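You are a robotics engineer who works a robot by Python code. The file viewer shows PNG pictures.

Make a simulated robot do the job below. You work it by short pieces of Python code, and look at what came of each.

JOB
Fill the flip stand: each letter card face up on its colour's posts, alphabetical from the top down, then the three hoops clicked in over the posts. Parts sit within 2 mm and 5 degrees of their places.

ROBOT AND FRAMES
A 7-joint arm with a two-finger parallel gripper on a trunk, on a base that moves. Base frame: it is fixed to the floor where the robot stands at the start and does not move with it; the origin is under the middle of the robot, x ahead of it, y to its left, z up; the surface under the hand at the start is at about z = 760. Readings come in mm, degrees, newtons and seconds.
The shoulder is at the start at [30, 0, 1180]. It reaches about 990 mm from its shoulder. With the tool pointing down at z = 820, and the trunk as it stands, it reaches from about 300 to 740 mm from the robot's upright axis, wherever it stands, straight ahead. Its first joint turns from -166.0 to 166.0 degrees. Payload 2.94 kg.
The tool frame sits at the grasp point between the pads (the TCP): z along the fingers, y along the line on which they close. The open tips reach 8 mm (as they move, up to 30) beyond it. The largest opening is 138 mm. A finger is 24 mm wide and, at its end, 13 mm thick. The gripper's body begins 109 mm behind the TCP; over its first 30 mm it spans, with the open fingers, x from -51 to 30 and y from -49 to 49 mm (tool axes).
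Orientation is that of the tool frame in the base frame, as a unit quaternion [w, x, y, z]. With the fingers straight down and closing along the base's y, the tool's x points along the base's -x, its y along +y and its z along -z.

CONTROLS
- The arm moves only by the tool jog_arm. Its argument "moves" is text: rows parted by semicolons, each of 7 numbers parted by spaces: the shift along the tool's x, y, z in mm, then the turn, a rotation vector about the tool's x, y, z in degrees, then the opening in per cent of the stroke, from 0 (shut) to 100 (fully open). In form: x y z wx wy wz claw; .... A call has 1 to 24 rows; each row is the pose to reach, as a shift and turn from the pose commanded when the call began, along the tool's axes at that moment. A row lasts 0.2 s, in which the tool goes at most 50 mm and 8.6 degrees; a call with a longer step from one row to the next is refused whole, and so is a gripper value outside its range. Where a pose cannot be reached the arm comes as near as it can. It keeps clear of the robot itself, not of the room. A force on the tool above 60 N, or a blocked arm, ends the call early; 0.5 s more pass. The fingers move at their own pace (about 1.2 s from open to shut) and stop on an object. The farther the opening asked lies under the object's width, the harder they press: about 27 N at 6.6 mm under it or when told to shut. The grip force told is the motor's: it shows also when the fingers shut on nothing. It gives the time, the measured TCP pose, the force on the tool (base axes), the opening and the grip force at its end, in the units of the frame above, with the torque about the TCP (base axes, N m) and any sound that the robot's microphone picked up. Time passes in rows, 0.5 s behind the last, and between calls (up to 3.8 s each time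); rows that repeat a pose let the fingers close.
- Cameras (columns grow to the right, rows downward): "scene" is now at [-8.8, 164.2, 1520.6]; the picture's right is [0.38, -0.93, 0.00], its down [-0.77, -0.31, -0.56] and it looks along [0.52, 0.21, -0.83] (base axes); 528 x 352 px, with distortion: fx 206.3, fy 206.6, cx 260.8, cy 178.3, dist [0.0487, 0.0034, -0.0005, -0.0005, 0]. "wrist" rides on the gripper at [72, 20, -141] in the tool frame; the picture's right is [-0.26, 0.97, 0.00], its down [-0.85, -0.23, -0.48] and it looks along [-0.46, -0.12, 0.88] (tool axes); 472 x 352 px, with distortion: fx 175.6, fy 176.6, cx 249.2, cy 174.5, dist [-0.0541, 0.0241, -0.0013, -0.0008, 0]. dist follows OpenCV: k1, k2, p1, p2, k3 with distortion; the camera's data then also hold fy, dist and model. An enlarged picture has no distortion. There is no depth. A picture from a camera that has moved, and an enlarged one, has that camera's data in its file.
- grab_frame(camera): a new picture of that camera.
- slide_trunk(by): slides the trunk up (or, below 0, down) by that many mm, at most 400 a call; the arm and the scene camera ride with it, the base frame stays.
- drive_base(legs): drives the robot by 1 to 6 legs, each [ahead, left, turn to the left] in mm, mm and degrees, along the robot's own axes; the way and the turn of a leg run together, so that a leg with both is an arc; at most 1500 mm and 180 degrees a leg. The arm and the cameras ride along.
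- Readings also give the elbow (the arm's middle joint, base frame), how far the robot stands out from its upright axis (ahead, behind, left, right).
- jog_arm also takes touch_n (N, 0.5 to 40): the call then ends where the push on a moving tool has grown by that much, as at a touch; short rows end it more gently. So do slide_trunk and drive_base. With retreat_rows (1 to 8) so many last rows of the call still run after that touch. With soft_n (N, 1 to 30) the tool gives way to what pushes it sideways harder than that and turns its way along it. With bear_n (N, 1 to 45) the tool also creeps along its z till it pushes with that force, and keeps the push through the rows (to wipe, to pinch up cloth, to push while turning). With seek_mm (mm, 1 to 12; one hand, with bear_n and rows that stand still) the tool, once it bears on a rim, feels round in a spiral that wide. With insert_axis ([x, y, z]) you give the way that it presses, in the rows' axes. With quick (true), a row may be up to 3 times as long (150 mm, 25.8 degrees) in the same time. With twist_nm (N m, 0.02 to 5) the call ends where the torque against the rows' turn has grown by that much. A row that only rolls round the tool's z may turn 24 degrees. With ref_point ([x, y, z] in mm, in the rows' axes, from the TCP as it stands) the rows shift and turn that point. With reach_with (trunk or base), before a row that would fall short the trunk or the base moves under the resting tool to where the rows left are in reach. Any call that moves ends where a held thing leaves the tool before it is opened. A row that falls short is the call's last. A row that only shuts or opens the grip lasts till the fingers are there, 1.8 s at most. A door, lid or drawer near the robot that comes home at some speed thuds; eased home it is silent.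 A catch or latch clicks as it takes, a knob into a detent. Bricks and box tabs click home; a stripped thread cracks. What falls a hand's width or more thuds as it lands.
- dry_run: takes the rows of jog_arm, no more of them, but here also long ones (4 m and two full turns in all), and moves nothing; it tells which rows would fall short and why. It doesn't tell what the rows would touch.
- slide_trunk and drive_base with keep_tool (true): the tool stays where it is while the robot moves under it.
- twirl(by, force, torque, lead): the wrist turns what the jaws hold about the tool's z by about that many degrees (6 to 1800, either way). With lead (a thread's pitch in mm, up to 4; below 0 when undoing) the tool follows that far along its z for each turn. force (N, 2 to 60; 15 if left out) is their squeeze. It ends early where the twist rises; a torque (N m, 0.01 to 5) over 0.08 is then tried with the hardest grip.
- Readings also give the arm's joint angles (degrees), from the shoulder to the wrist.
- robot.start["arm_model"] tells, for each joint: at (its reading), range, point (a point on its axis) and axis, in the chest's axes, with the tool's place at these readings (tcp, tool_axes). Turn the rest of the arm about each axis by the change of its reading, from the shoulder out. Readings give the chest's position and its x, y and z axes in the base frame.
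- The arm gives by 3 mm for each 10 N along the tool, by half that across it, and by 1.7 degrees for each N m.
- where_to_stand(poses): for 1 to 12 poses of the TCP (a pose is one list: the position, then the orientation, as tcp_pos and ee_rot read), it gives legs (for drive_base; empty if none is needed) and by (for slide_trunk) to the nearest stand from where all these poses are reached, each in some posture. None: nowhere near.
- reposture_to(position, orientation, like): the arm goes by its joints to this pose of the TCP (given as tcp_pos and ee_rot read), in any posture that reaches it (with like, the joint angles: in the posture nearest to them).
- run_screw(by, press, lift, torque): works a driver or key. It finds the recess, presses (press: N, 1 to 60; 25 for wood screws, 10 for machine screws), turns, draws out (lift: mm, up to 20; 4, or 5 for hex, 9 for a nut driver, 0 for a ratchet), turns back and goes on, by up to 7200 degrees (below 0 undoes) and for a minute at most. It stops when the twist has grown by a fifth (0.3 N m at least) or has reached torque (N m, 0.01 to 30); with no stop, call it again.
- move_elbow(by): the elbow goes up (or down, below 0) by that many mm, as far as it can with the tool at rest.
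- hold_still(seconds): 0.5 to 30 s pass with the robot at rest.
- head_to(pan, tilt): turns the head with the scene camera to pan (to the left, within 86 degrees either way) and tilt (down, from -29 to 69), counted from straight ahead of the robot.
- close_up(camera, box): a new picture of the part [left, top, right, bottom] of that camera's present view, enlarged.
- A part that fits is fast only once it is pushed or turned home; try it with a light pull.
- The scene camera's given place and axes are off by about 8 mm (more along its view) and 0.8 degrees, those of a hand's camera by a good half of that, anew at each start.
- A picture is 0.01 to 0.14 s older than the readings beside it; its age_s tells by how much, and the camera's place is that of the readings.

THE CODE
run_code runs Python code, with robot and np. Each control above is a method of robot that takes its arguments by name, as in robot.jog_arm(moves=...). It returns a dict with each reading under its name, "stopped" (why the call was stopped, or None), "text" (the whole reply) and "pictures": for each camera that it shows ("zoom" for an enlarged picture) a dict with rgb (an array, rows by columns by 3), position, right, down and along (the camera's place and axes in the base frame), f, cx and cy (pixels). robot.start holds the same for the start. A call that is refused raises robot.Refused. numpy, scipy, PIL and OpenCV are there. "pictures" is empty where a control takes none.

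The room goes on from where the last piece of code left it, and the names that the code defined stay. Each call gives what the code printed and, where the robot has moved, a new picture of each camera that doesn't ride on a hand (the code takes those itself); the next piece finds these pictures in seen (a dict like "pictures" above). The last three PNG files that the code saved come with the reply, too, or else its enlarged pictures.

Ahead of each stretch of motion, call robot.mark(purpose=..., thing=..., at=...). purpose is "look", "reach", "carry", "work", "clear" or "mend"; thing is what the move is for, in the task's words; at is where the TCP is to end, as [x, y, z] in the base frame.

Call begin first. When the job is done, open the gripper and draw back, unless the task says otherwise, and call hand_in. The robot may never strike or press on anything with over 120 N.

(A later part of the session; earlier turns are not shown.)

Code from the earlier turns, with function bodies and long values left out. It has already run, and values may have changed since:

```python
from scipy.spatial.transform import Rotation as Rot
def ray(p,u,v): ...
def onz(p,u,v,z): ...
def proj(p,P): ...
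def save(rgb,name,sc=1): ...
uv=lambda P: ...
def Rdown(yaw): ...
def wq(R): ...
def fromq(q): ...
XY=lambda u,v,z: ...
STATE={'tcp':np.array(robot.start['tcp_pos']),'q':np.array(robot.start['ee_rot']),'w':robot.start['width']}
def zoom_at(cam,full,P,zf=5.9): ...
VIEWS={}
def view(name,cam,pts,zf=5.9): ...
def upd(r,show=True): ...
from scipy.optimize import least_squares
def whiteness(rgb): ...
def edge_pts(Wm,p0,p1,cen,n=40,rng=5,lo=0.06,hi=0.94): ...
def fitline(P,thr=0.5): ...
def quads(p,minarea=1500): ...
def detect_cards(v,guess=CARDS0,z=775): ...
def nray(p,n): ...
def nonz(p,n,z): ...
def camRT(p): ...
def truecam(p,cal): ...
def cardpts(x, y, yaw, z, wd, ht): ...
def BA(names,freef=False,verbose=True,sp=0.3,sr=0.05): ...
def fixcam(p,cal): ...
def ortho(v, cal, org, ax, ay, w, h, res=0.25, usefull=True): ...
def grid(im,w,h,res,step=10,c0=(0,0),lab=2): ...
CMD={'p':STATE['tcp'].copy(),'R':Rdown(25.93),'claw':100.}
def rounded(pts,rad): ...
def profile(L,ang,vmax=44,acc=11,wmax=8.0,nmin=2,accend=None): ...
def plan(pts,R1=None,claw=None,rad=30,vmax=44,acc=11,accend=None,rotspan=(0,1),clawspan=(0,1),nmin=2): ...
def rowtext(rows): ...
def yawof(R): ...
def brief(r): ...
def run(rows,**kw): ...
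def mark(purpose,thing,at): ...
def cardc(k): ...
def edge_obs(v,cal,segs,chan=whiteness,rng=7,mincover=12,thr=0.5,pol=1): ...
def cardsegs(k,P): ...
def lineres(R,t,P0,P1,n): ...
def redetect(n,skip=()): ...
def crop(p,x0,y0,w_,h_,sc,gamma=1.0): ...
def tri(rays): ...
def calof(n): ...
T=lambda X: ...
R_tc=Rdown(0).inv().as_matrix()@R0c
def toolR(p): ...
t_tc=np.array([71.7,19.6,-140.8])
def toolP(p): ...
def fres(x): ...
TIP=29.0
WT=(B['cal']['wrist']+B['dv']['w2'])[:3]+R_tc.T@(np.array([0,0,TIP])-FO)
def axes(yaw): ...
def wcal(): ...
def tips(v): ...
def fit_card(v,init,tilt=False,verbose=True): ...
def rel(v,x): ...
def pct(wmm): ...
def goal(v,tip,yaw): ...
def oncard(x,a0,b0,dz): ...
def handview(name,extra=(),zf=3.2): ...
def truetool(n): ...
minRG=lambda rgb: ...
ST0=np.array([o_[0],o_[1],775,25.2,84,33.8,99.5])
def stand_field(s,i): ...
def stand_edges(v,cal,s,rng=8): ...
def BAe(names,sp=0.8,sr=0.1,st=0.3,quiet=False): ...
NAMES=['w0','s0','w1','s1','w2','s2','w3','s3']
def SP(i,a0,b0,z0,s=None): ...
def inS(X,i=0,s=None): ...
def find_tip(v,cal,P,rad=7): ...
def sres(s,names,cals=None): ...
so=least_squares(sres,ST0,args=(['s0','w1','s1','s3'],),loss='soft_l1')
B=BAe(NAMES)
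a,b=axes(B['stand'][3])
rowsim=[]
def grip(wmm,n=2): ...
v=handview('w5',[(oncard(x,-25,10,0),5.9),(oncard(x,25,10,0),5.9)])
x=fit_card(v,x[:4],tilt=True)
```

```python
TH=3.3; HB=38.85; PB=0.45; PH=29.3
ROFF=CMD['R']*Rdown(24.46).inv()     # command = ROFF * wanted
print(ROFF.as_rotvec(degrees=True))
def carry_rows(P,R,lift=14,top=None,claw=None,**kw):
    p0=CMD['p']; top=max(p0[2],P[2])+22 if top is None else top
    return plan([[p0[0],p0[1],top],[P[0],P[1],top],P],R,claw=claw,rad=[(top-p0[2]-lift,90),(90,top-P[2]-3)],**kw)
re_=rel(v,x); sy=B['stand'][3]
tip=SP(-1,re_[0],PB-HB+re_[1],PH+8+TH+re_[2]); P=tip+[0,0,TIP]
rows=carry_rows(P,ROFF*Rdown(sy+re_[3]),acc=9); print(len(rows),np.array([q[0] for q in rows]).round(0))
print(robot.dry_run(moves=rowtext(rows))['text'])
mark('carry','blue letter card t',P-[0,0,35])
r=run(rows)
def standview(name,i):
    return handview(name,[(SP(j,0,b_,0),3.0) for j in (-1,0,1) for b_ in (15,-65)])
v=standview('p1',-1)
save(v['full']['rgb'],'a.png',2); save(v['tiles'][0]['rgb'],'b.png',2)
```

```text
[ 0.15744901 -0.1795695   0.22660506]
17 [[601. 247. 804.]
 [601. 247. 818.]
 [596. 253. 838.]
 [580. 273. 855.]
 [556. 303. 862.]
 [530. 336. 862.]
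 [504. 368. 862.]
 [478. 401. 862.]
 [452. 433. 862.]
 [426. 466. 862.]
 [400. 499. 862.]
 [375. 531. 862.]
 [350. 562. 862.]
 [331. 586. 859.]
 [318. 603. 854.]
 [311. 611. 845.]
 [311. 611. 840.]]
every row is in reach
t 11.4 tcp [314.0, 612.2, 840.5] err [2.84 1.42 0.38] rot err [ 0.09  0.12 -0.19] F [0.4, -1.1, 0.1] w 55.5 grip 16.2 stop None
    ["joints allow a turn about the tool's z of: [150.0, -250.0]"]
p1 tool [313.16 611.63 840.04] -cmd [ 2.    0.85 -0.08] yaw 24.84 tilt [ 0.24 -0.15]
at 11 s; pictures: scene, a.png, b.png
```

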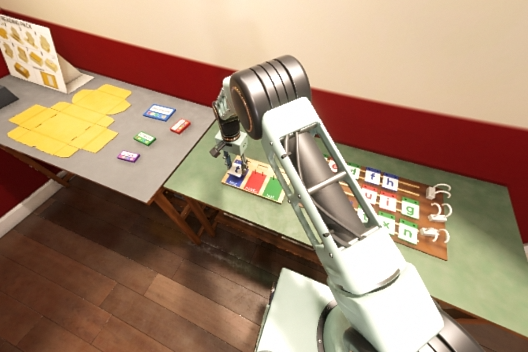

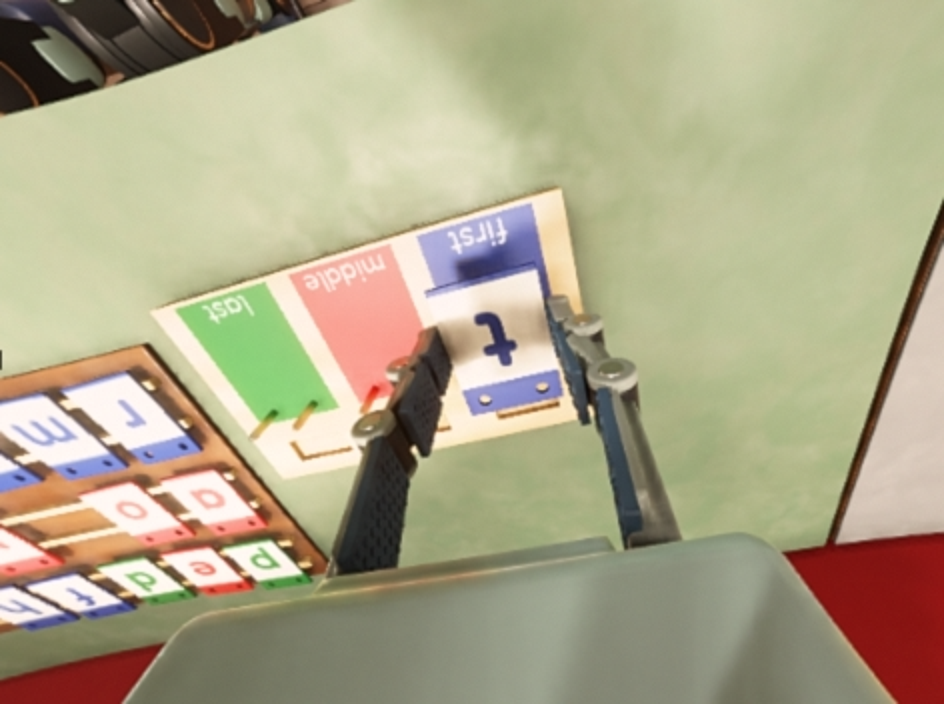

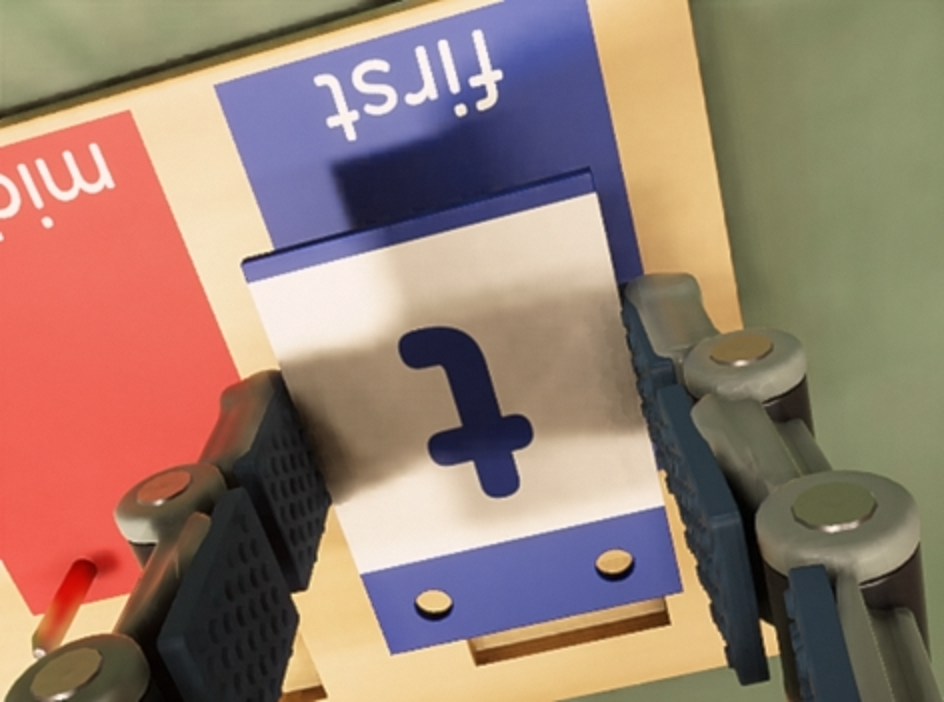

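```python
def resect_stand(v,s=None,verbose=True):
    s=B['stand'] if s is None else s
    base=wcal() if v['cam']=='wrist' else B['cal']['scene']; d=np.zeros(6); PP=np.array([stand_field(s,i) for i in (-1,0,1)])
    for rng in (14,6,4):
        S=stand_edges(v,base+d,s,rng=rng); ci=np.array([e[0][0]+1 for e in S]); ei=np.array([e[0][1] for e in S]); n0=np.array([e[1] for e in S]); n1=np.array([e[2] for e in S])
        def res(d):
            R,t=truecam(v['full'],base+d); P0,P1=PP[ci,ei],PP[ci,(ei+1)%4]
            return np.r_[lineres(R,t,P0,P1,n0)/.0004,lineres(R,t,P0,P1,n1)/.0004,d/[2,2,2,.1,.1,.15]]
        d=least_squares(res,d,loss='soft_l1',f_scale=1.).x; so=least_squares(res,d,loss='cauchy',f_scale=1.5); d=so.x
    f=abs(so.fun[:-6]); good=(f[:len(S)]<4)&(f[len(S):]<4); v['sedges']=[e for e,g in zip(S,good) if g]; v['d']=d
    if verbose: print('resect',d.round(2),'edges',len(S),'good',good.sum(),sorted({e[0] for e in v['sedges']}).__len__(),'med',np.median(f).round(2))
    return base+d
def tool_from(v,cal):
    R,t=truecam(v['full'],cal); Rc=Rot.from_rotvec(B['cal']['wrist'][3:],degrees=True).as_matrix()
    Rt=Rot.from_matrix(R@Rc.T@R_tc.T); return t-Rt.apply(t_tc+R_tc@WT),Rt
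def fit_card(v,init,tilt=False,verbose=True,cal=None,rngs=(22,8,4)):
    if cal is None: cal=wcal() if v['cam']=='wrist' else B['cal']['scene']
    R,t=truecam(v['full'],cal); x=np.r_[init,0,0][:6].astype(float); x00=x.copy()
    def PP(x):
        P=cardpts(x[0],x[1],x[3],x[2],B['wd'],B['ht']); a,b=axes(x[3]); c=P.mean(0)
        return c+Rot.from_rotvec(np.radians(x[4]*a+x[5]*b)).apply(P-c)
    for rng in rngs:
        E=edge_obs(v,cal,cardsegs('c',PP(x)),rng=rng)
        if len({e[0][1] for e in E})<3: print('few edges',rng,len(E)); return None
        ei=np.array([e[0][1] for e in E]); n0=np.array([e[1] for e in E]); n1=np.array([e[2] for e in E])
        def res(x):
            P=PP(x); P0,P1=P[ei],P[(ei+1)%4]
            return np.r_[lineres(R,t,P0,P1,n0)/.0004,lineres(R,t,P0,P1,n1)/.0004,x[4:]/(1.0 if tilt else 0.01),(x[:4]-x00[:4])/10]
        so=least_squares(res,x,loss='soft_l1',f_scale=1.0); x=so.x
    v['cardres']=np.percentile(abs(so.fun[:2*len(E)]),75); v['cardn']=len(set(ei))
    if verbose: print('fit',x.round(2),'edges',np.bincount(ei,minlength=4),'res',np.percentile(abs(so.fun[:2*len(E)]),[50,100]).round(1))
    return x
cal=resect_stand(v); B['dv']['p1']=v['d']; NAMES.append('p1'); B=BAe(NAMES)
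cal=resect_stand(v); Pt,Rt=tool_from(v,cal); print(Pt,Pt-CMD['p'],yawof(Rt),(Rt*Rdown(yawof(Rt)).inv()).as_rotvec(degrees=True))
a,b=axes(yawof(Rt)); c0=Pt+Rt.apply([0,0,TIP])-a*re_[0]-b*re_[1]-[0,0,re_[2]]
x=fit_card(v,np.r_[c0,yawof(Rt)],tilt=True,cal=cal); print(x[:3]-c0)
print('holes rel posts',inS(oncard(x,0,HB,0),-1)-[0,PB,0],x[3]-B['stand'][3])
a,b=axes(B['stand'][3])
im1=ortho(v,cal,SP(-1,0,-20,x[2]-B['stand'][2]),a,b,80,80,0.12,usefull=False); im2=ortho(v,cal,SP(1,0,-20,PH),a,b,80,80,0.12,usefull=False)
save(np.hstack([grid(im1,80,80,.12,5,(0,-20)),grid(im2,80,80,.12,5,(0,-20))]),'a.png')
```

```text
resect [-0.96 -0.23  0.26  0.01 -0.09 -0.06] edges 38 good 38 11 med 0.29
cost 115.2 wrist [ 0.22 -6.18 -4.46  0.05 -0.05 -0.11] [0.3  0.3  0.3  0.05 0.06 0.09] 
scene [ 0.91  1.66 17.24 -0.15 -0.3   0.96] 
z,w,h [774.87  56.18  57.51] [0.62 0.08 0.08] 
stand [381.29 550.63 775.09  25.1   84.01  33.88  99.7 ] [0.66 0.63 0.62 0.09 0.12 0.05 0.15]
w0 [-0.28 -0.4  -0.09 -0.02 -0.07  0.06] med 0.23 0 270
s0 [ 0.2  -0.27  0.31  0.01 -0.    0.  ] med 0.14 0 450
w1 [ 0.68  0.76 -0.74 -0.02  0.1  -0.04] med 0.23 0 476
s1 [ 0.06  0.16 -0.11  0.   -0.01  0.  ] med 0.1 0 530
w2 [ 0.42 -0.41  1.12  0.05  0.1  -0.01] med 0.23 3 218
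s2 [-0.21  0.09  0.04 -0.01  0.01  0.  ] med 0.09 0 378
w3 [-0.48  0.27 -0.64 -0.04 -0.04  0.04] med 0.26 0 156
s3 [-0.03  0.06 -0.13 -0.01 -0.    0.01] med 0.11 0 168
p1 [-0.34 -0.12  0.28  0.02 -0.09 -0.05] med 0.29 0 76
resect [-0.32 -0.11  0.29  0.03 -0.09 -0.05] edges 37 good 37 11 med 0.29
[313.23436581 611.06814566 839.69848879] [ 2.07530073  0.28987409 -0.42364563] 24.84500771375945 [ 0.13540942 -0.13961827  0.00010288]
fit [307.52 606.93 830.23  24.96  -9.02   0.03] edges [4 6 5 4] res [0.2 4.4]
[-5.47974338 -3.26883845 14.7665936 ]
holes rel posts [ 1.8167212  -4.51507693 55.13865565] -0.14266103634187033
at 11 s; pictures: a.png
```

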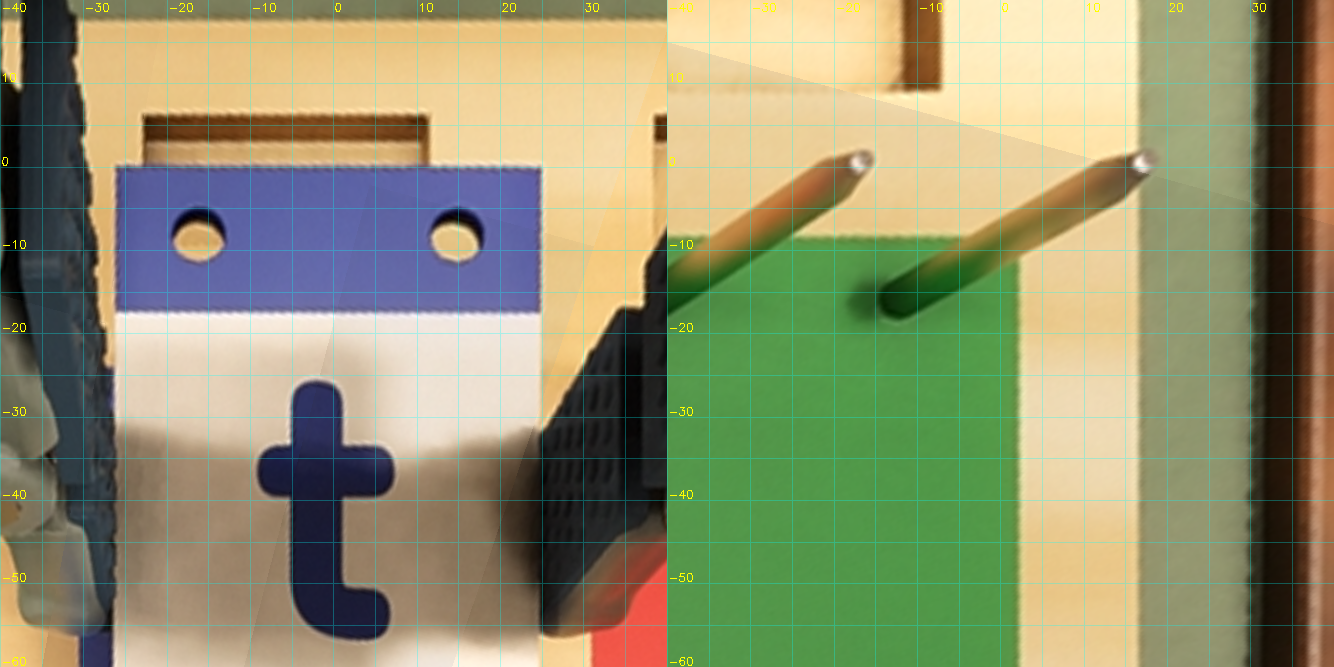

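```python
x=fit_card(v,np.r_[c0,yawof(Rt)],tilt=True,cal=cal,rngs=(5,3)); print(x[:3]-c0)
print('holes rel posts',inS(oncard(x,0,HB,0),-1)-[0,PB,0],x[3]-B['stand'][3])
im1=ortho(v,cal,SP(-1,0,-30,x[2]-B['stand'][2]),a,b,80,100,0.11,usefull=False)
save(grid(im1,80,100,.11,5,(0,-30)),'a.png')
```

```text
fit [312.94 610.04 815.38  24.91   0.31  -0.03] edges [4 6 5 4] res [0.2 4.2]
[-0.05771077 -0.15804534 -0.07903265]
holes rel posts [ 1.33788646  1.71447493 40.2930294 ] -0.19819175910289033
at 11 s; pictures: a.png
```

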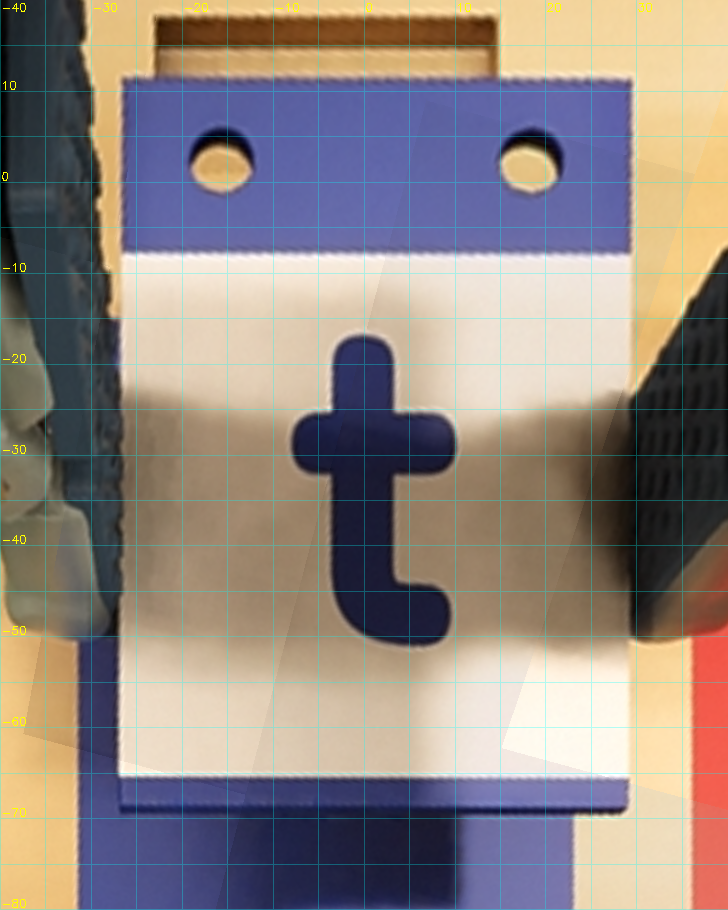

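```python
def place_delta(x,i,ztop):
    """shift and yaw that bring the card's holes onto the posts with the card's top at ztop over the stand"""
    dyaw=B['stand'][3]-x[3]; return SP(i,0,PB-HB,ztop)-x[:3],dyaw
dP,dy=place_delta(x,-1,PH+TH-1.0); print(dP,dy)
P=CMD['p']+dP; R=Rot.from_euler('z',dy,degrees=True)*CMD['R']
rows=plan([P+[0,0,4],P],R,rad=3,acc=3,vmax=5,rotspan=(0,.6))
r=run(rows,touch_n=3)
v=standview('p2',-1); v['tiles'].append(zoom_at('wrist',v['full'],SP(-1,0,0,PH),5.9))
def held(v,re_,i,tilt=True):
    cal=resect_stand(v); Pt,Rt=tool_from(v,cal); yw=yawof(Rt)-re_[3]
    a,b=axes(yw); c0=Pt+Rt.apply([0,0,TIP])-a*re_[0]-b*re_[1]-[0,0,re_[2]]
    x=fit_card(v,np.r_[c0,yw],tilt=tilt,cal=cal,rngs=(5,3)); h=inS(oncard(x,0,HB,0),i)-[0,PB,0]
    print('slip',(x[:3]-c0).round(2),'holes-posts',h.round(2),'yaw',round(x[3]-B['stand'][3],2),'true-cmd',(Pt-CMD['p']).round(2),'tool tilt',(Rt*Rdown(yawof(Rt)).inv()).as_rotvec(degrees=True)[:2].round(2))
    v['cal']=cal; return x,h
x,h=held(v,re_,-1); save(v['tiles'][-1]['rgb'],'a.png',2)
```

```text
[-2.06334042  0.36230053 -8.6930294 ] 0.19819175910289033
t 12.6 tcp [310.6, 611.9, 831.2] err [ 1.5   0.76 -0.23] rot err [0.12 0.01 0.08] F [0.0, -0.3, 0.0] w 55.5 grip 15.4 stop None
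    ["joints allow a turn about the tool's z of: [150.0, -250.0]"]
p2 tool [310.28 609.96 830.64] -cmd [ 1.19 -1.18 -0.79] yaw 25.37 tilt [ 0.14 -0.08]
resect [ 0.85  0.45 -0.16 -0.02 -0.01 -0.  ] edges 35 good 35 10 med 0.36
fit [310.18 609.82 806.72  25.46   0.27   0.04] edges [5 7 4 5] res [0.3 3.3]
slip [-0.07 -0.13 -0.06] holes-posts [ 0.   -0.88 31.63] yaw 0.35 true-cmd [ 1.4  -0.32 -0.41] tool tilt [ 0.13 -0.1 ]
at 13 s; pictures: scene, a.png
```

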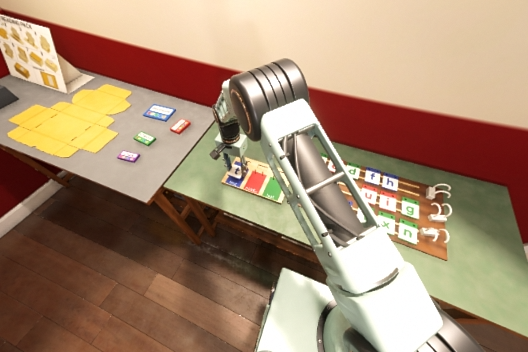

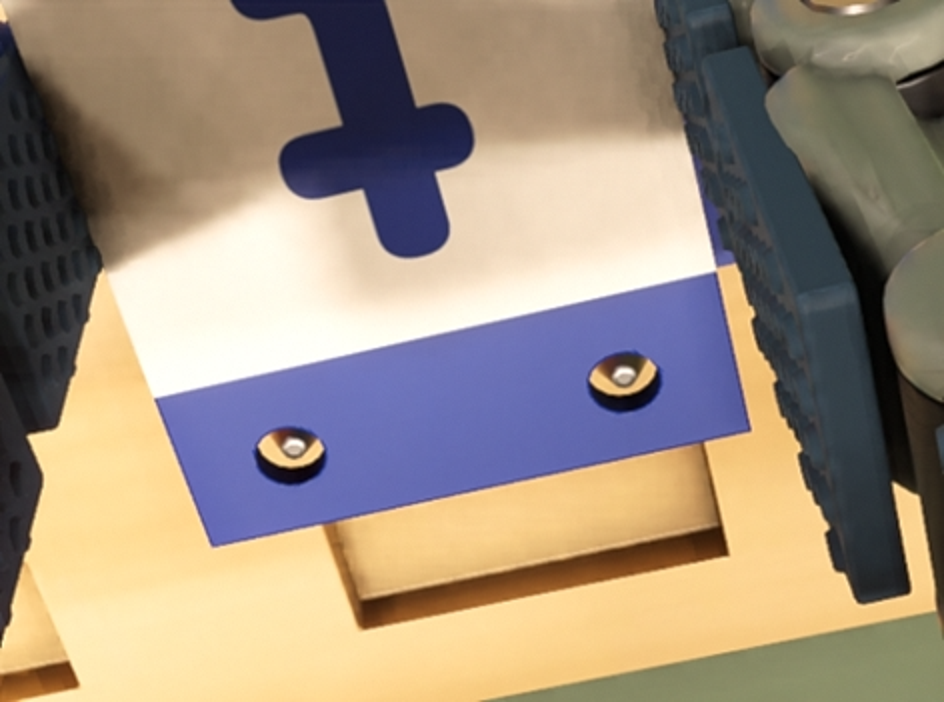

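```python
dP,dy=place_delta(x,-1,4.6); dP[:2]*=0.7; print(dP,dy)
P=CMD['p']+dP
rows=plan([P+[0,0,24],P],CMD['R'],rad=2,acc=3,vmax=5,accend=1.2); print(np.array([q[0] for q in rows]).round(1))
r=run(rows,touch_n=4)
v=standview('p3',-1); v['tiles'].append(zoom_at('wrist',v['full'],SP(-1,0,0,10),5.9))
x,h=held(v,re_,-1); save(v['tiles'][0]['rgb'],'a.png',2)
```

```text
[  0.48838851   0.41385066 -27.03291116] -0.3523691509933542
[[309.3 611.3 829.9]
 [309.6 611.6 825.8]
 [309.6 611.6 821.6]
 [309.6 611.6 817.3]
 [309.6 611.6 813. ]
 [309.6 611.6 809.3]
 [309.6 611.6 806.7]
 [309.6 611.6 805. ]
 [309.6 611.6 804.4]]
t 14.8 tcp [310.2, 612.7, 807.8] err [0. 0. 0.] rot err [-0.02  0.09 -0.05] F [1.2, -0.3, 0.8] w 55.5 grip 15.8 stop stopped in row 9: the force on the tool changed by as much as was asked; the commanded pose now lies on the row's line, as far along as the tool got
    ["joints allow a turn about the tool's z of: [150.0, -250.0]", "stopped in row 9: the force on the tool changed by as much as was asked; the commanded pose now lies on the row's line, as far along as the tool got"]
p3 tool [309.52 611.08 806.99] -cmd [-0.68 -1.62 -0.81] yaw 25.31 tilt [ 0.14 -0.05]
resect [ 0.46  1.04  0.19 -0.07 -0.06 -0.01] edges 32 good 32 10 med 0.38
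fit [310.25 610.52 783.33  25.34   0.17  -0.07] edges [5 6 4 4] res [0.2 1.8]
slip [-0.14 -0.17  0.14] holes-posts [-0.53 -0.52  8.24] yaw 0.23 true-cmd [ 0.42 -1.12 -0.38] tool tilt [ 0.1  -0.13]
at 15 s; pictures: scene, a.png
```

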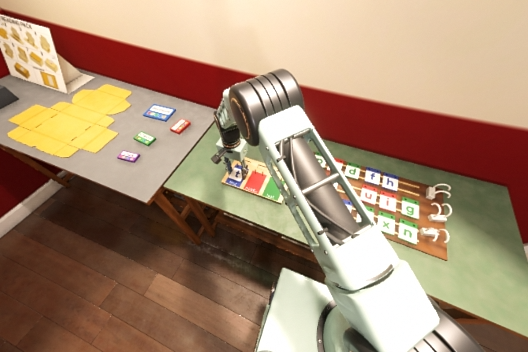

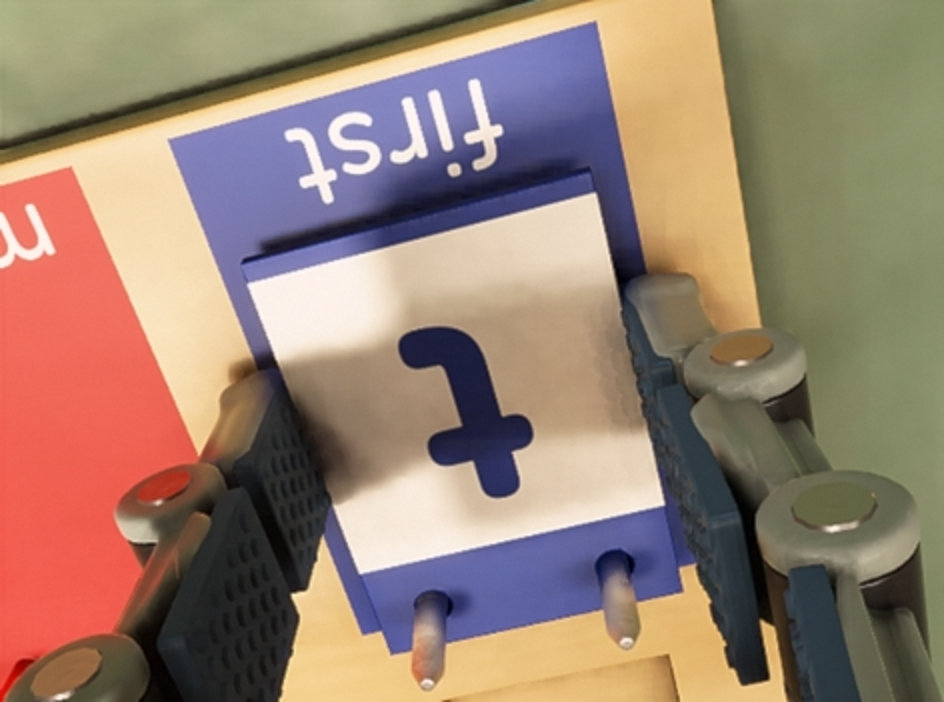

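```python
vs=view('s4','scene',[SP(-1,0,-35,10),SP(0,0,-35,0)])
cs=resect_stand(vs)
save(vs['tiles'][0]['rgb'],'a.png',2.5)
p=vs['tiles'][0]; q=fixcam(p,cs); c=proj(q,SP(-1,0,-45,8))[0]
save(crop(p,int(c[0])-110,int(c[1])-70,220,140,6,0.8),'b.png')
print({k:STATE['r'][k] for k in ('wrist_force','wrist_torque')})
z1=zoom_at('wrist',v['full'],SP(-1,-34,-45,4),5.9); z2=zoom_at('wrist',v['full'],SP(-1,34,-45,4),5.9)
save(np.hstack([z2['rgb'],z1['rgb']]),'c.png',1.6)
```

```text
resect [-0.09  0.27 -0.17  0.    0.    0.01] edges 21 good 20 11 med 0.14
{'wrist_force': [1.2, -0.3, 0.8], 'wrist_torque': [-0.02, 0.01, -0.02]}
at 15 s; pictures: a.png, b.png, c.png
```

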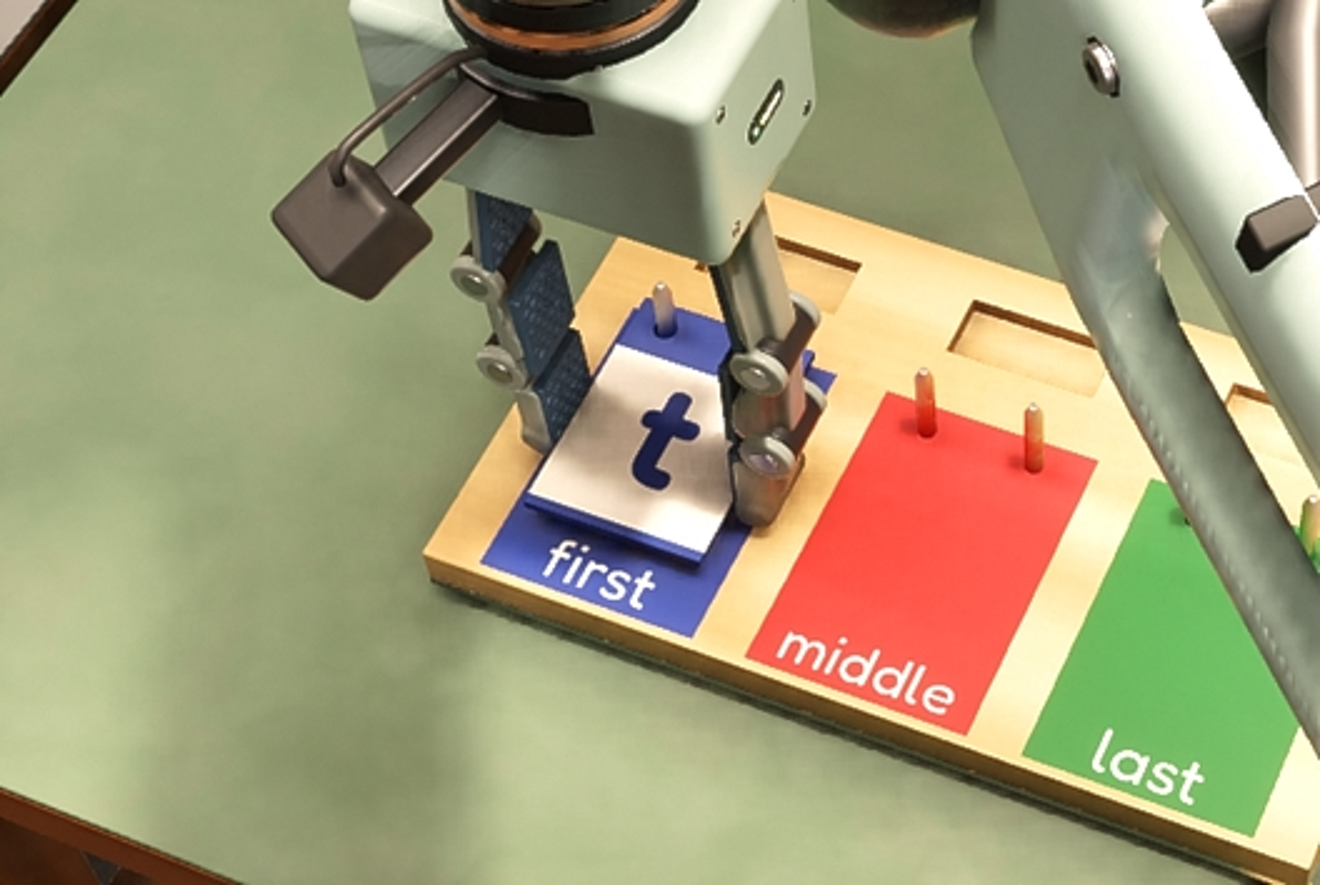

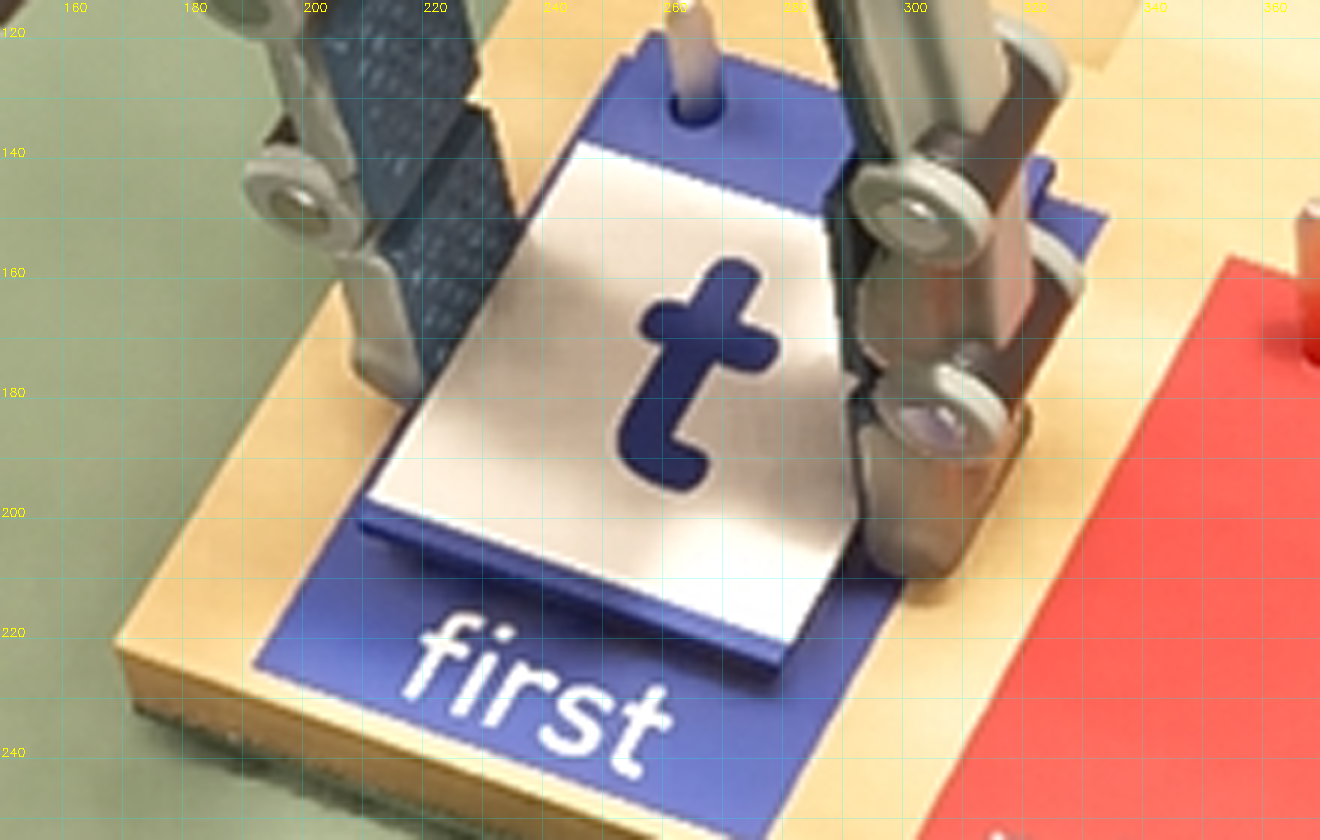

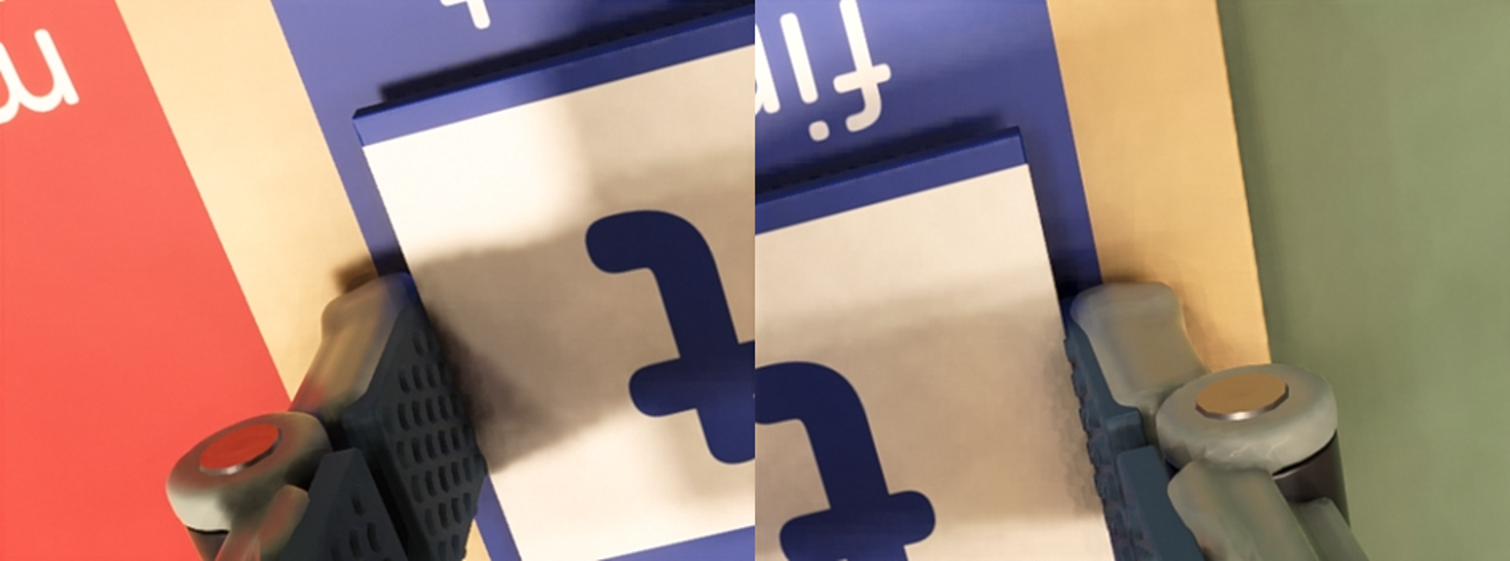

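```python
CMD['R']=CMD['R']
dP,dy=place_delta(x,-1,5.0); dP[:2]*=0.7; print(dP)
P=CMD['p']+dP
rows=[(CMD['p']+dP*np.array([min(1,2*t),min(1,2*t),t]),CMD['R'],CMD['claw']) for t in np.linspace(0,1,7)[1:]]
r=run(rows,touch_n=4); print(r['wrist_torque'])
v=standview('p4',-1)
x,h=held(v,re_,-1)
```

```text
[ 0.4383269  -0.08226588 -3.23817626]
t 16.5 tcp [310.3, 612.6, 807.8] err [0. 0. 0.] rot err [-0.05  0.2   0.08] F [-0.1, 0.1, 1.3] w 55.5 grip 15.4 stop stopped in row 6: the force on the tool changed by as much as was asked; the commanded pose now lies on the row's line, as far along as the tool got
    ["joints allow a turn about the tool's z of: [150.0, -250.0]", "stopped in row 6: the force on the tool changed by as much as was asked; the commanded pose now lies on the row's line, as far along as the tool got"]
[0.02, 0.0, -0.03]
p4 tool [309.6  610.97 807.  ] -cmd [-0.7  -1.63 -0.8 ] yaw 25.35 tilt [ 0.16 -0.05]
resect [ 0.39  1.02  0.16 -0.08 -0.05  0.  ] edges 32 good 32 10 med 0.44
fit [310.32 610.39 783.36  25.36   0.13  -0.08] edges [4 5 4 3] res [0.2 0.6]
slip [-0.15 -0.17  0.15] holes-posts [-0.4  -0.51  8.27] yaw 0.25 true-cmd [ 0.4  -1.17 -0.35] tool tilt [ 0.13 -0.13]
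at 17 s; pictures: scene, 173_zoom.png, 174_zoom.png, 175_zoom.png
```

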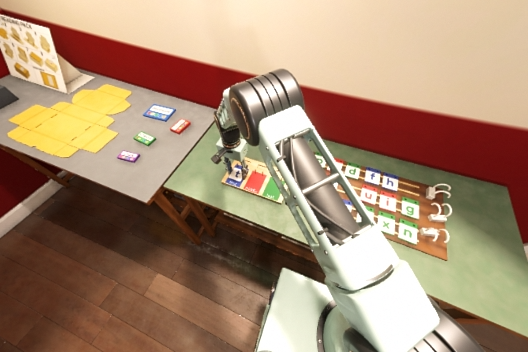

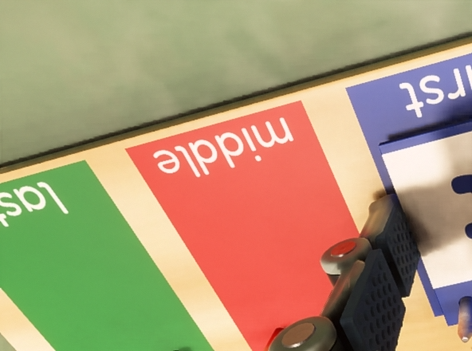

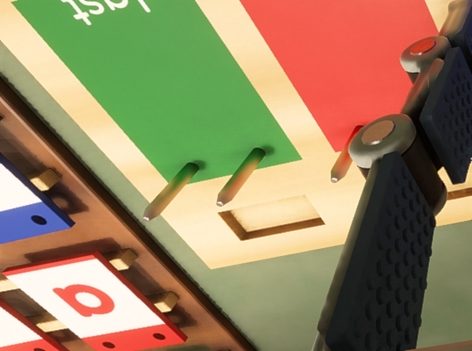

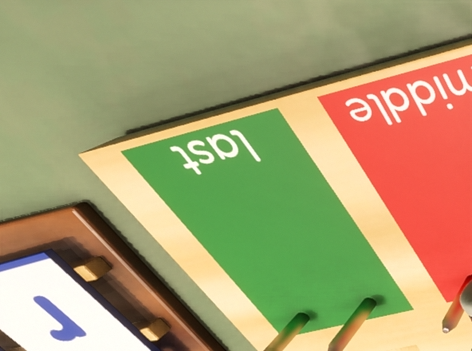

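```python
CMD['p']=np.array([309.9,611.55,807.8]); XT=3.4   # fingertip reaches this far beyond the pad corner I measured
def run(rows,**kw):
    p0=CMD['p'].copy(); bias=STATE['tcp']-p0
    r=robot.jog_arm(moves=rowtext(rows),**kw); upd(r,False)
    if not r['stopped']: CMD['p'],CMD['R'],CMD['claw']=rows[-1][0].copy(),rows[-1][1],rows[-1][2]
    else:
        m=STATE['tcp']-np.clip(bias,-2.5,2.5); pts=[p0]+[q[0] for q in rows]; best=None
        for i in range(len(rows)):
            d=pts[i+1]-pts[i]; t=np.clip((m-pts[i])@d/max(d@d,1e-9),0,1); c=pts[i]+t*d; e=np.linalg.norm(c-m)
            if best is None or e<best[0]-1e-6: best=(e,c,i)
        CMD['p']=best[1]; CMD['R']=rows[best[2]][1]; CMD['claw']=rows[best[2]][2]
    brief(r); return r
def arc(P,R,claw,up,down,top,**kw):
    """straight up by 'up', over the top, straight down by 'down'"""
    p0=CMD['p']
    return plan([[p0[0],p0[1],top],[P[0],P[1],top],P],R,claw=claw,rad=[(top-p0[2]-up,90),(90,top-P[2]-down)],**kw)
PLACED={'B':[],'R':[],'G':[]}
def release(wmm,k):
    mark('clear',NAME(k),CMD['p']+[0,0,35]); 
    return run([(CMD['p']+[0,0,0.3],CMD['R'],pct(wmm))])
def NAME(k): return {'B':'blue','R':'red','G':'green'}[k[0]]+' letter card '+k[1]
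r=release(61,'Bt'); PLACED['B'].append('Bt')
v=standview('p5',-1); cal=resect_stand(v)
x=fit_card(v,np.r_[SP(-1,0,PB-HB,TH),B['stand'][3]],tilt=True,cal=cal,rngs=(8,4)); print(inS(oncard(x,0,HB,0),-1)-[0,PB,0],x[3]-B['stand'][3])
save(v['tiles'][0]['rgb'],'a.png',2)
```

```text
t 17.2 tcp [310.3, 610.6, 807.6] err [ 0.4  -0.95 -0.5 ] rot err [-0.05  0.2   0.08] F [-0.7, 0.1, 0.0] w 60.5 grip 0.1 stop None
    ["joints allow a turn about the tool's z of: [150.0, -250.0]"]
p5 tool [310.01 609.73 809.71] -cmd [ 0.11 -1.82  1.61] yaw 25.39 tilt [ 0.16 -0.14]
resect [ 0.45  0.6   1.79  0.02 -0.05  0.06] edges 32 good 32 10 med 0.33
fit [310.9  609.63 777.81  25.76  -0.04  -0.08] edges [4 5 4 3] res [0.2 0.6]
[ 0.27280092 -0.3130518   2.71927074] 0.6530142425164414
at 17 s; pictures: scene, a.png
```

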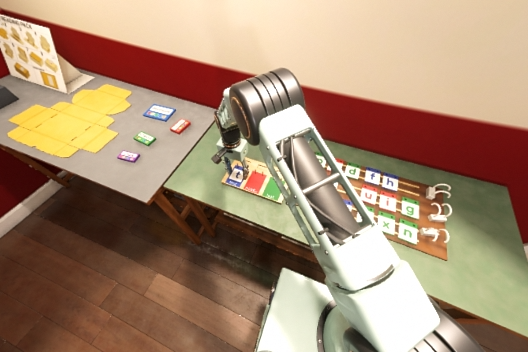

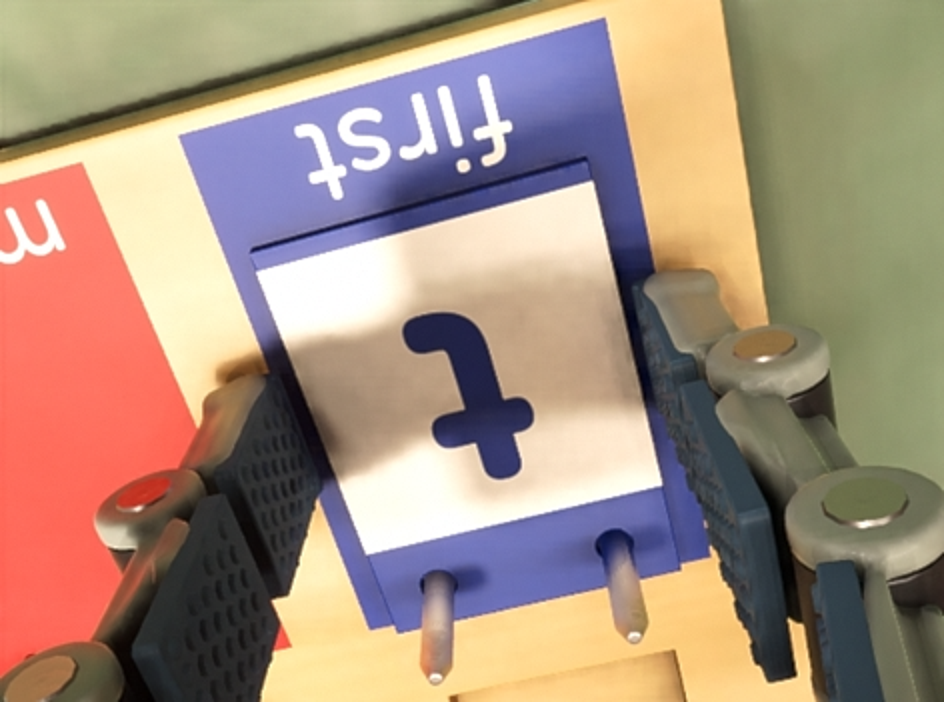

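```python
TH=3.05
TRAYYAW=24.6
def railb(k,x):
    row={'Gp':1,'Re':1,'Gd':1,'Bf':1,'Bh':1,'Br':-1,'Bm':-1,'Bd':-1,'Gt':-1,'Gx':-1,'Gn':-1}.get(k,0)
    a,b=axes(TRAYYAW); return float((cardc('Bt')+b*(0.5+98.5*row)-cardc(k))@b)
print({k:round(railb(k,None),1) for k in B['cards']})
GR={}
def to_card(k,mode,off,wopen,up=32,top=858,purpose='reach'):
    """mode 0: across the width; +-90: along the length. off: offset of the grip's middle along the closing line"""
    c_=B['cards'][k]; x=np.r_[cardc(k),c_[2]]
    a0,b0=(off,railb(k,x)) if mode==0 else (0,CB+off)
    GR.update(k=k,mode=mode,a0=a0,b0=b0,w=wopen,x=x)
    P=oncard(x,a0,b0,10)+[0,0,tipz(wopen)]-OFFS['tray']
    rows=arc(P,ROFF*Rdown(x[3]+mode),pct(wopen),up,10,top,acc=10,rotspan=(0.15,0.95),clawspan=(0.2,0.7))
    assert len(rows)<=24,len(rows)
    mark(purpose,NAME(k),P-[0,0,13]); r=run(rows); return look_card()
def tipz(wmm): return TIP
def look_card(name=None,tilt=False,rngs=(16,7,4)):
    k=GR['k']; x=GR['x']
    v=handview(name or 'h_%s_%d'%(k,len(VIEWS)),[(oncard(x,0,-22,0),5),(oncard(x,0,26,0),5)]); GR['v']=v
    x=fit_card(v,x[:4],tilt=tilt,rngs=rngs); GR['x']=x; GR['rel']=rel(v,x); print('rel',GR['rel'].round(2),'want',GR['a0'],round(GR['b0'],2),GR['mode']); return v
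CB=8.15   # card's middle from the white face's middle
OFFS={'tray':np.array([0.3,-0.4,-0.3])}
v=to_card('Br',0,-1.2,61.5)
x=GR['x']; a,b=axes(x[3])
save(v['tiles'][0]['rgb'],'a.png',2); save(grid(ortho(v,wcal(),x[:3],a,b,110,100,0.14),110,100,0.14,5),'b.png')
```

```text
{'Bd': 4.3, 'Bf': 2.9, 'Bh': 6.5, 'Bm': 0.3, 'Br': -0.1, 'Bt': 0.5, 'Gd': 6.0, 'Gg': 3.5, 'Gn': 5.6, 'Gp': -0.4, 'Gt': 0.9, 'Gx': 2.3, 'Ra': -0.8, 'Re': 5.1, 'Ri': 6.5, 'Ro': 3.3, 'Ru': 2.3}
t 20.3 tcp [447.7, 347.6, 815.1] err [ 1.48 -0.98  0.93] rot err [ 0.23  0.03 -0.02] F [-0.8, 0.1, -0.2] w 60.5 grip 0.1 stop None
    ["joints allow a turn about the tool's z of: [210.0, -250.0]"]
h_Br_16 tool [447.64 345.67 813.8 ] -cmd [ 1.42 -2.91 -0.37] yaw 26.4 tilt [ 0.18 -0.12]
fit [447.68 346.81 773.57  26.24   0.     0.  ] edges [2 3 2 3] res [0.4 0.9]
rel [ 0.95 -0.45 11.23  0.16] want -1.2 -0.14 0
at 20 s; pictures: scene, a.png, b.png
```

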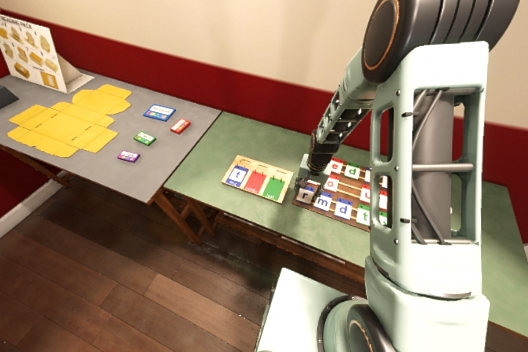

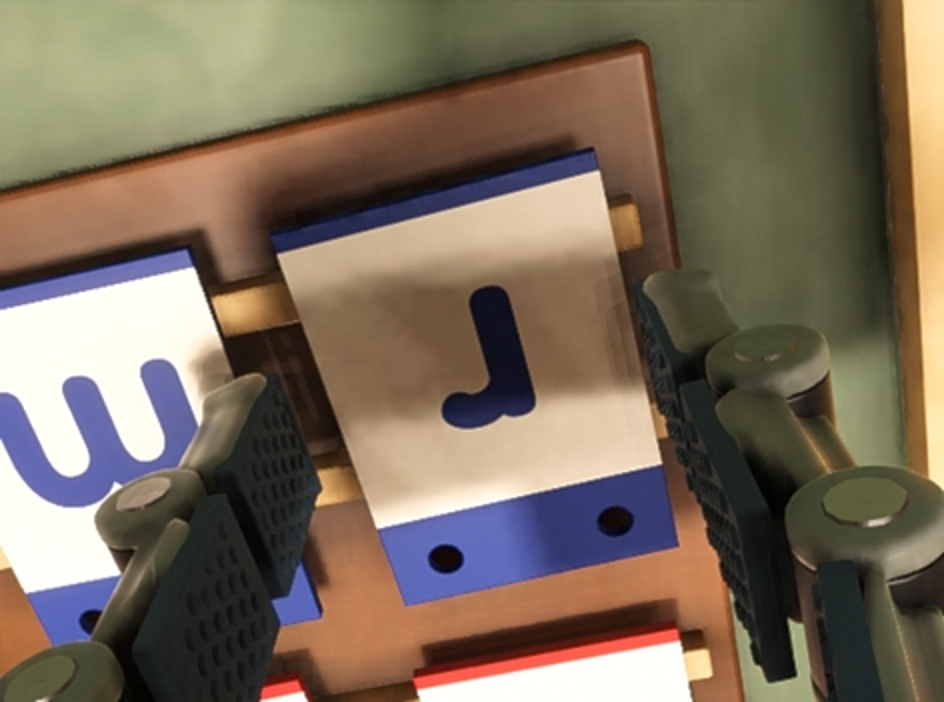

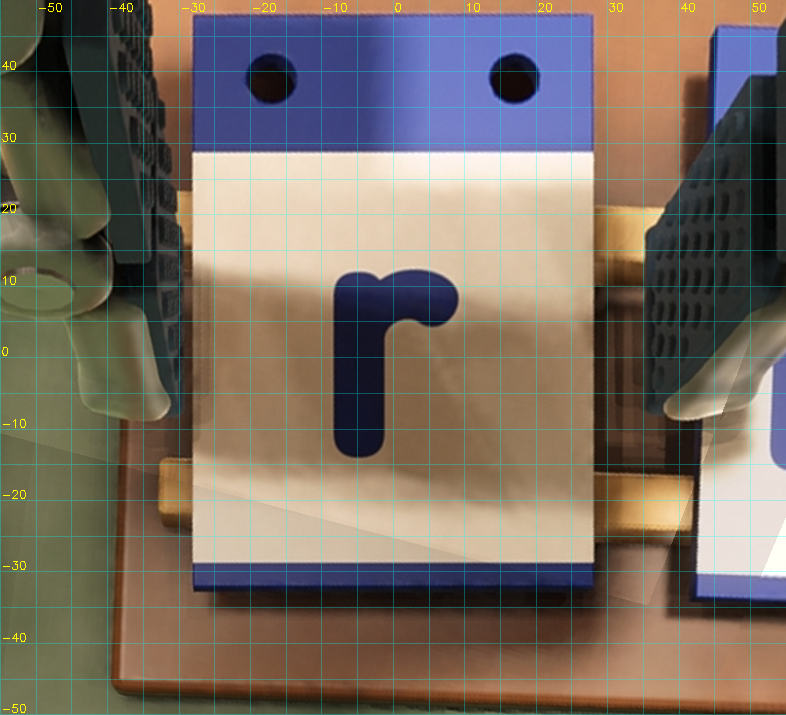

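```python
def take(dz=-3.0,squeeze=5.6,gain=0.9):
    v,x=GR['v'],GR['x']; mode=GR['mode']; size=56.1 if mode==0 else 79.2
    dP=oncard(x,GR['a0'],GR['b0'],dz)+[0,0,tipz(GR['w'])]-toolP(v['full']); dP[:2]*=gain
    dy=-((GR['rel'][3]-mode+180)%360-180); dy=dy if abs(dy)>0.5 else 0
    P=CMD['p']+dP; R=Rot.from_euler('z',dy,degrees=True)*CMD['R']
    rows=plan([P+[0,0,-dP[2]-2.5],P],R,rad=1.5,acc=3,vmax=5,accend=3,rotspan=(0,.5))
    rows+=[(P,R,pct(size-squeeze))]
    r=run(rows,touch_n=5)
    GR['x'][:3]+=0
    v=look_card(tilt=True,rngs=(9,5,3)); GR['hold']=GR['rel'].copy(); return r
GR['a0']=-1.9
r=take()
v=GR['v']; save(v['tiles'][0]['rgb'],'a.png',2)
```

```text
t 22.6 tcp [446.8, 351.4, 800.8] err [1.41 0.31 0.86] rot err [-0.11 -0.04 -0.02] F [-1.1, -0.6, 3.0] w 55.9 grip 16.0 stop None
    ["joints allow a turn about the tool's z of: [210.0, -250.0]"]
h_Br_17 tool [445.93 349.67 801.52] -cmd [ 0.55 -1.42  1.58] yaw 26.33 tilt [ 0.05 -0.24]
fit [446.07 348.78 774.93  26.35   0.24   0.06] edges [2 3 2 3] res [0.4 1.6]
rel [-0.82  0.39 -2.42 -0.02] want -1.9 -0.14 0
at 23 s; pictures: scene, a.png
```

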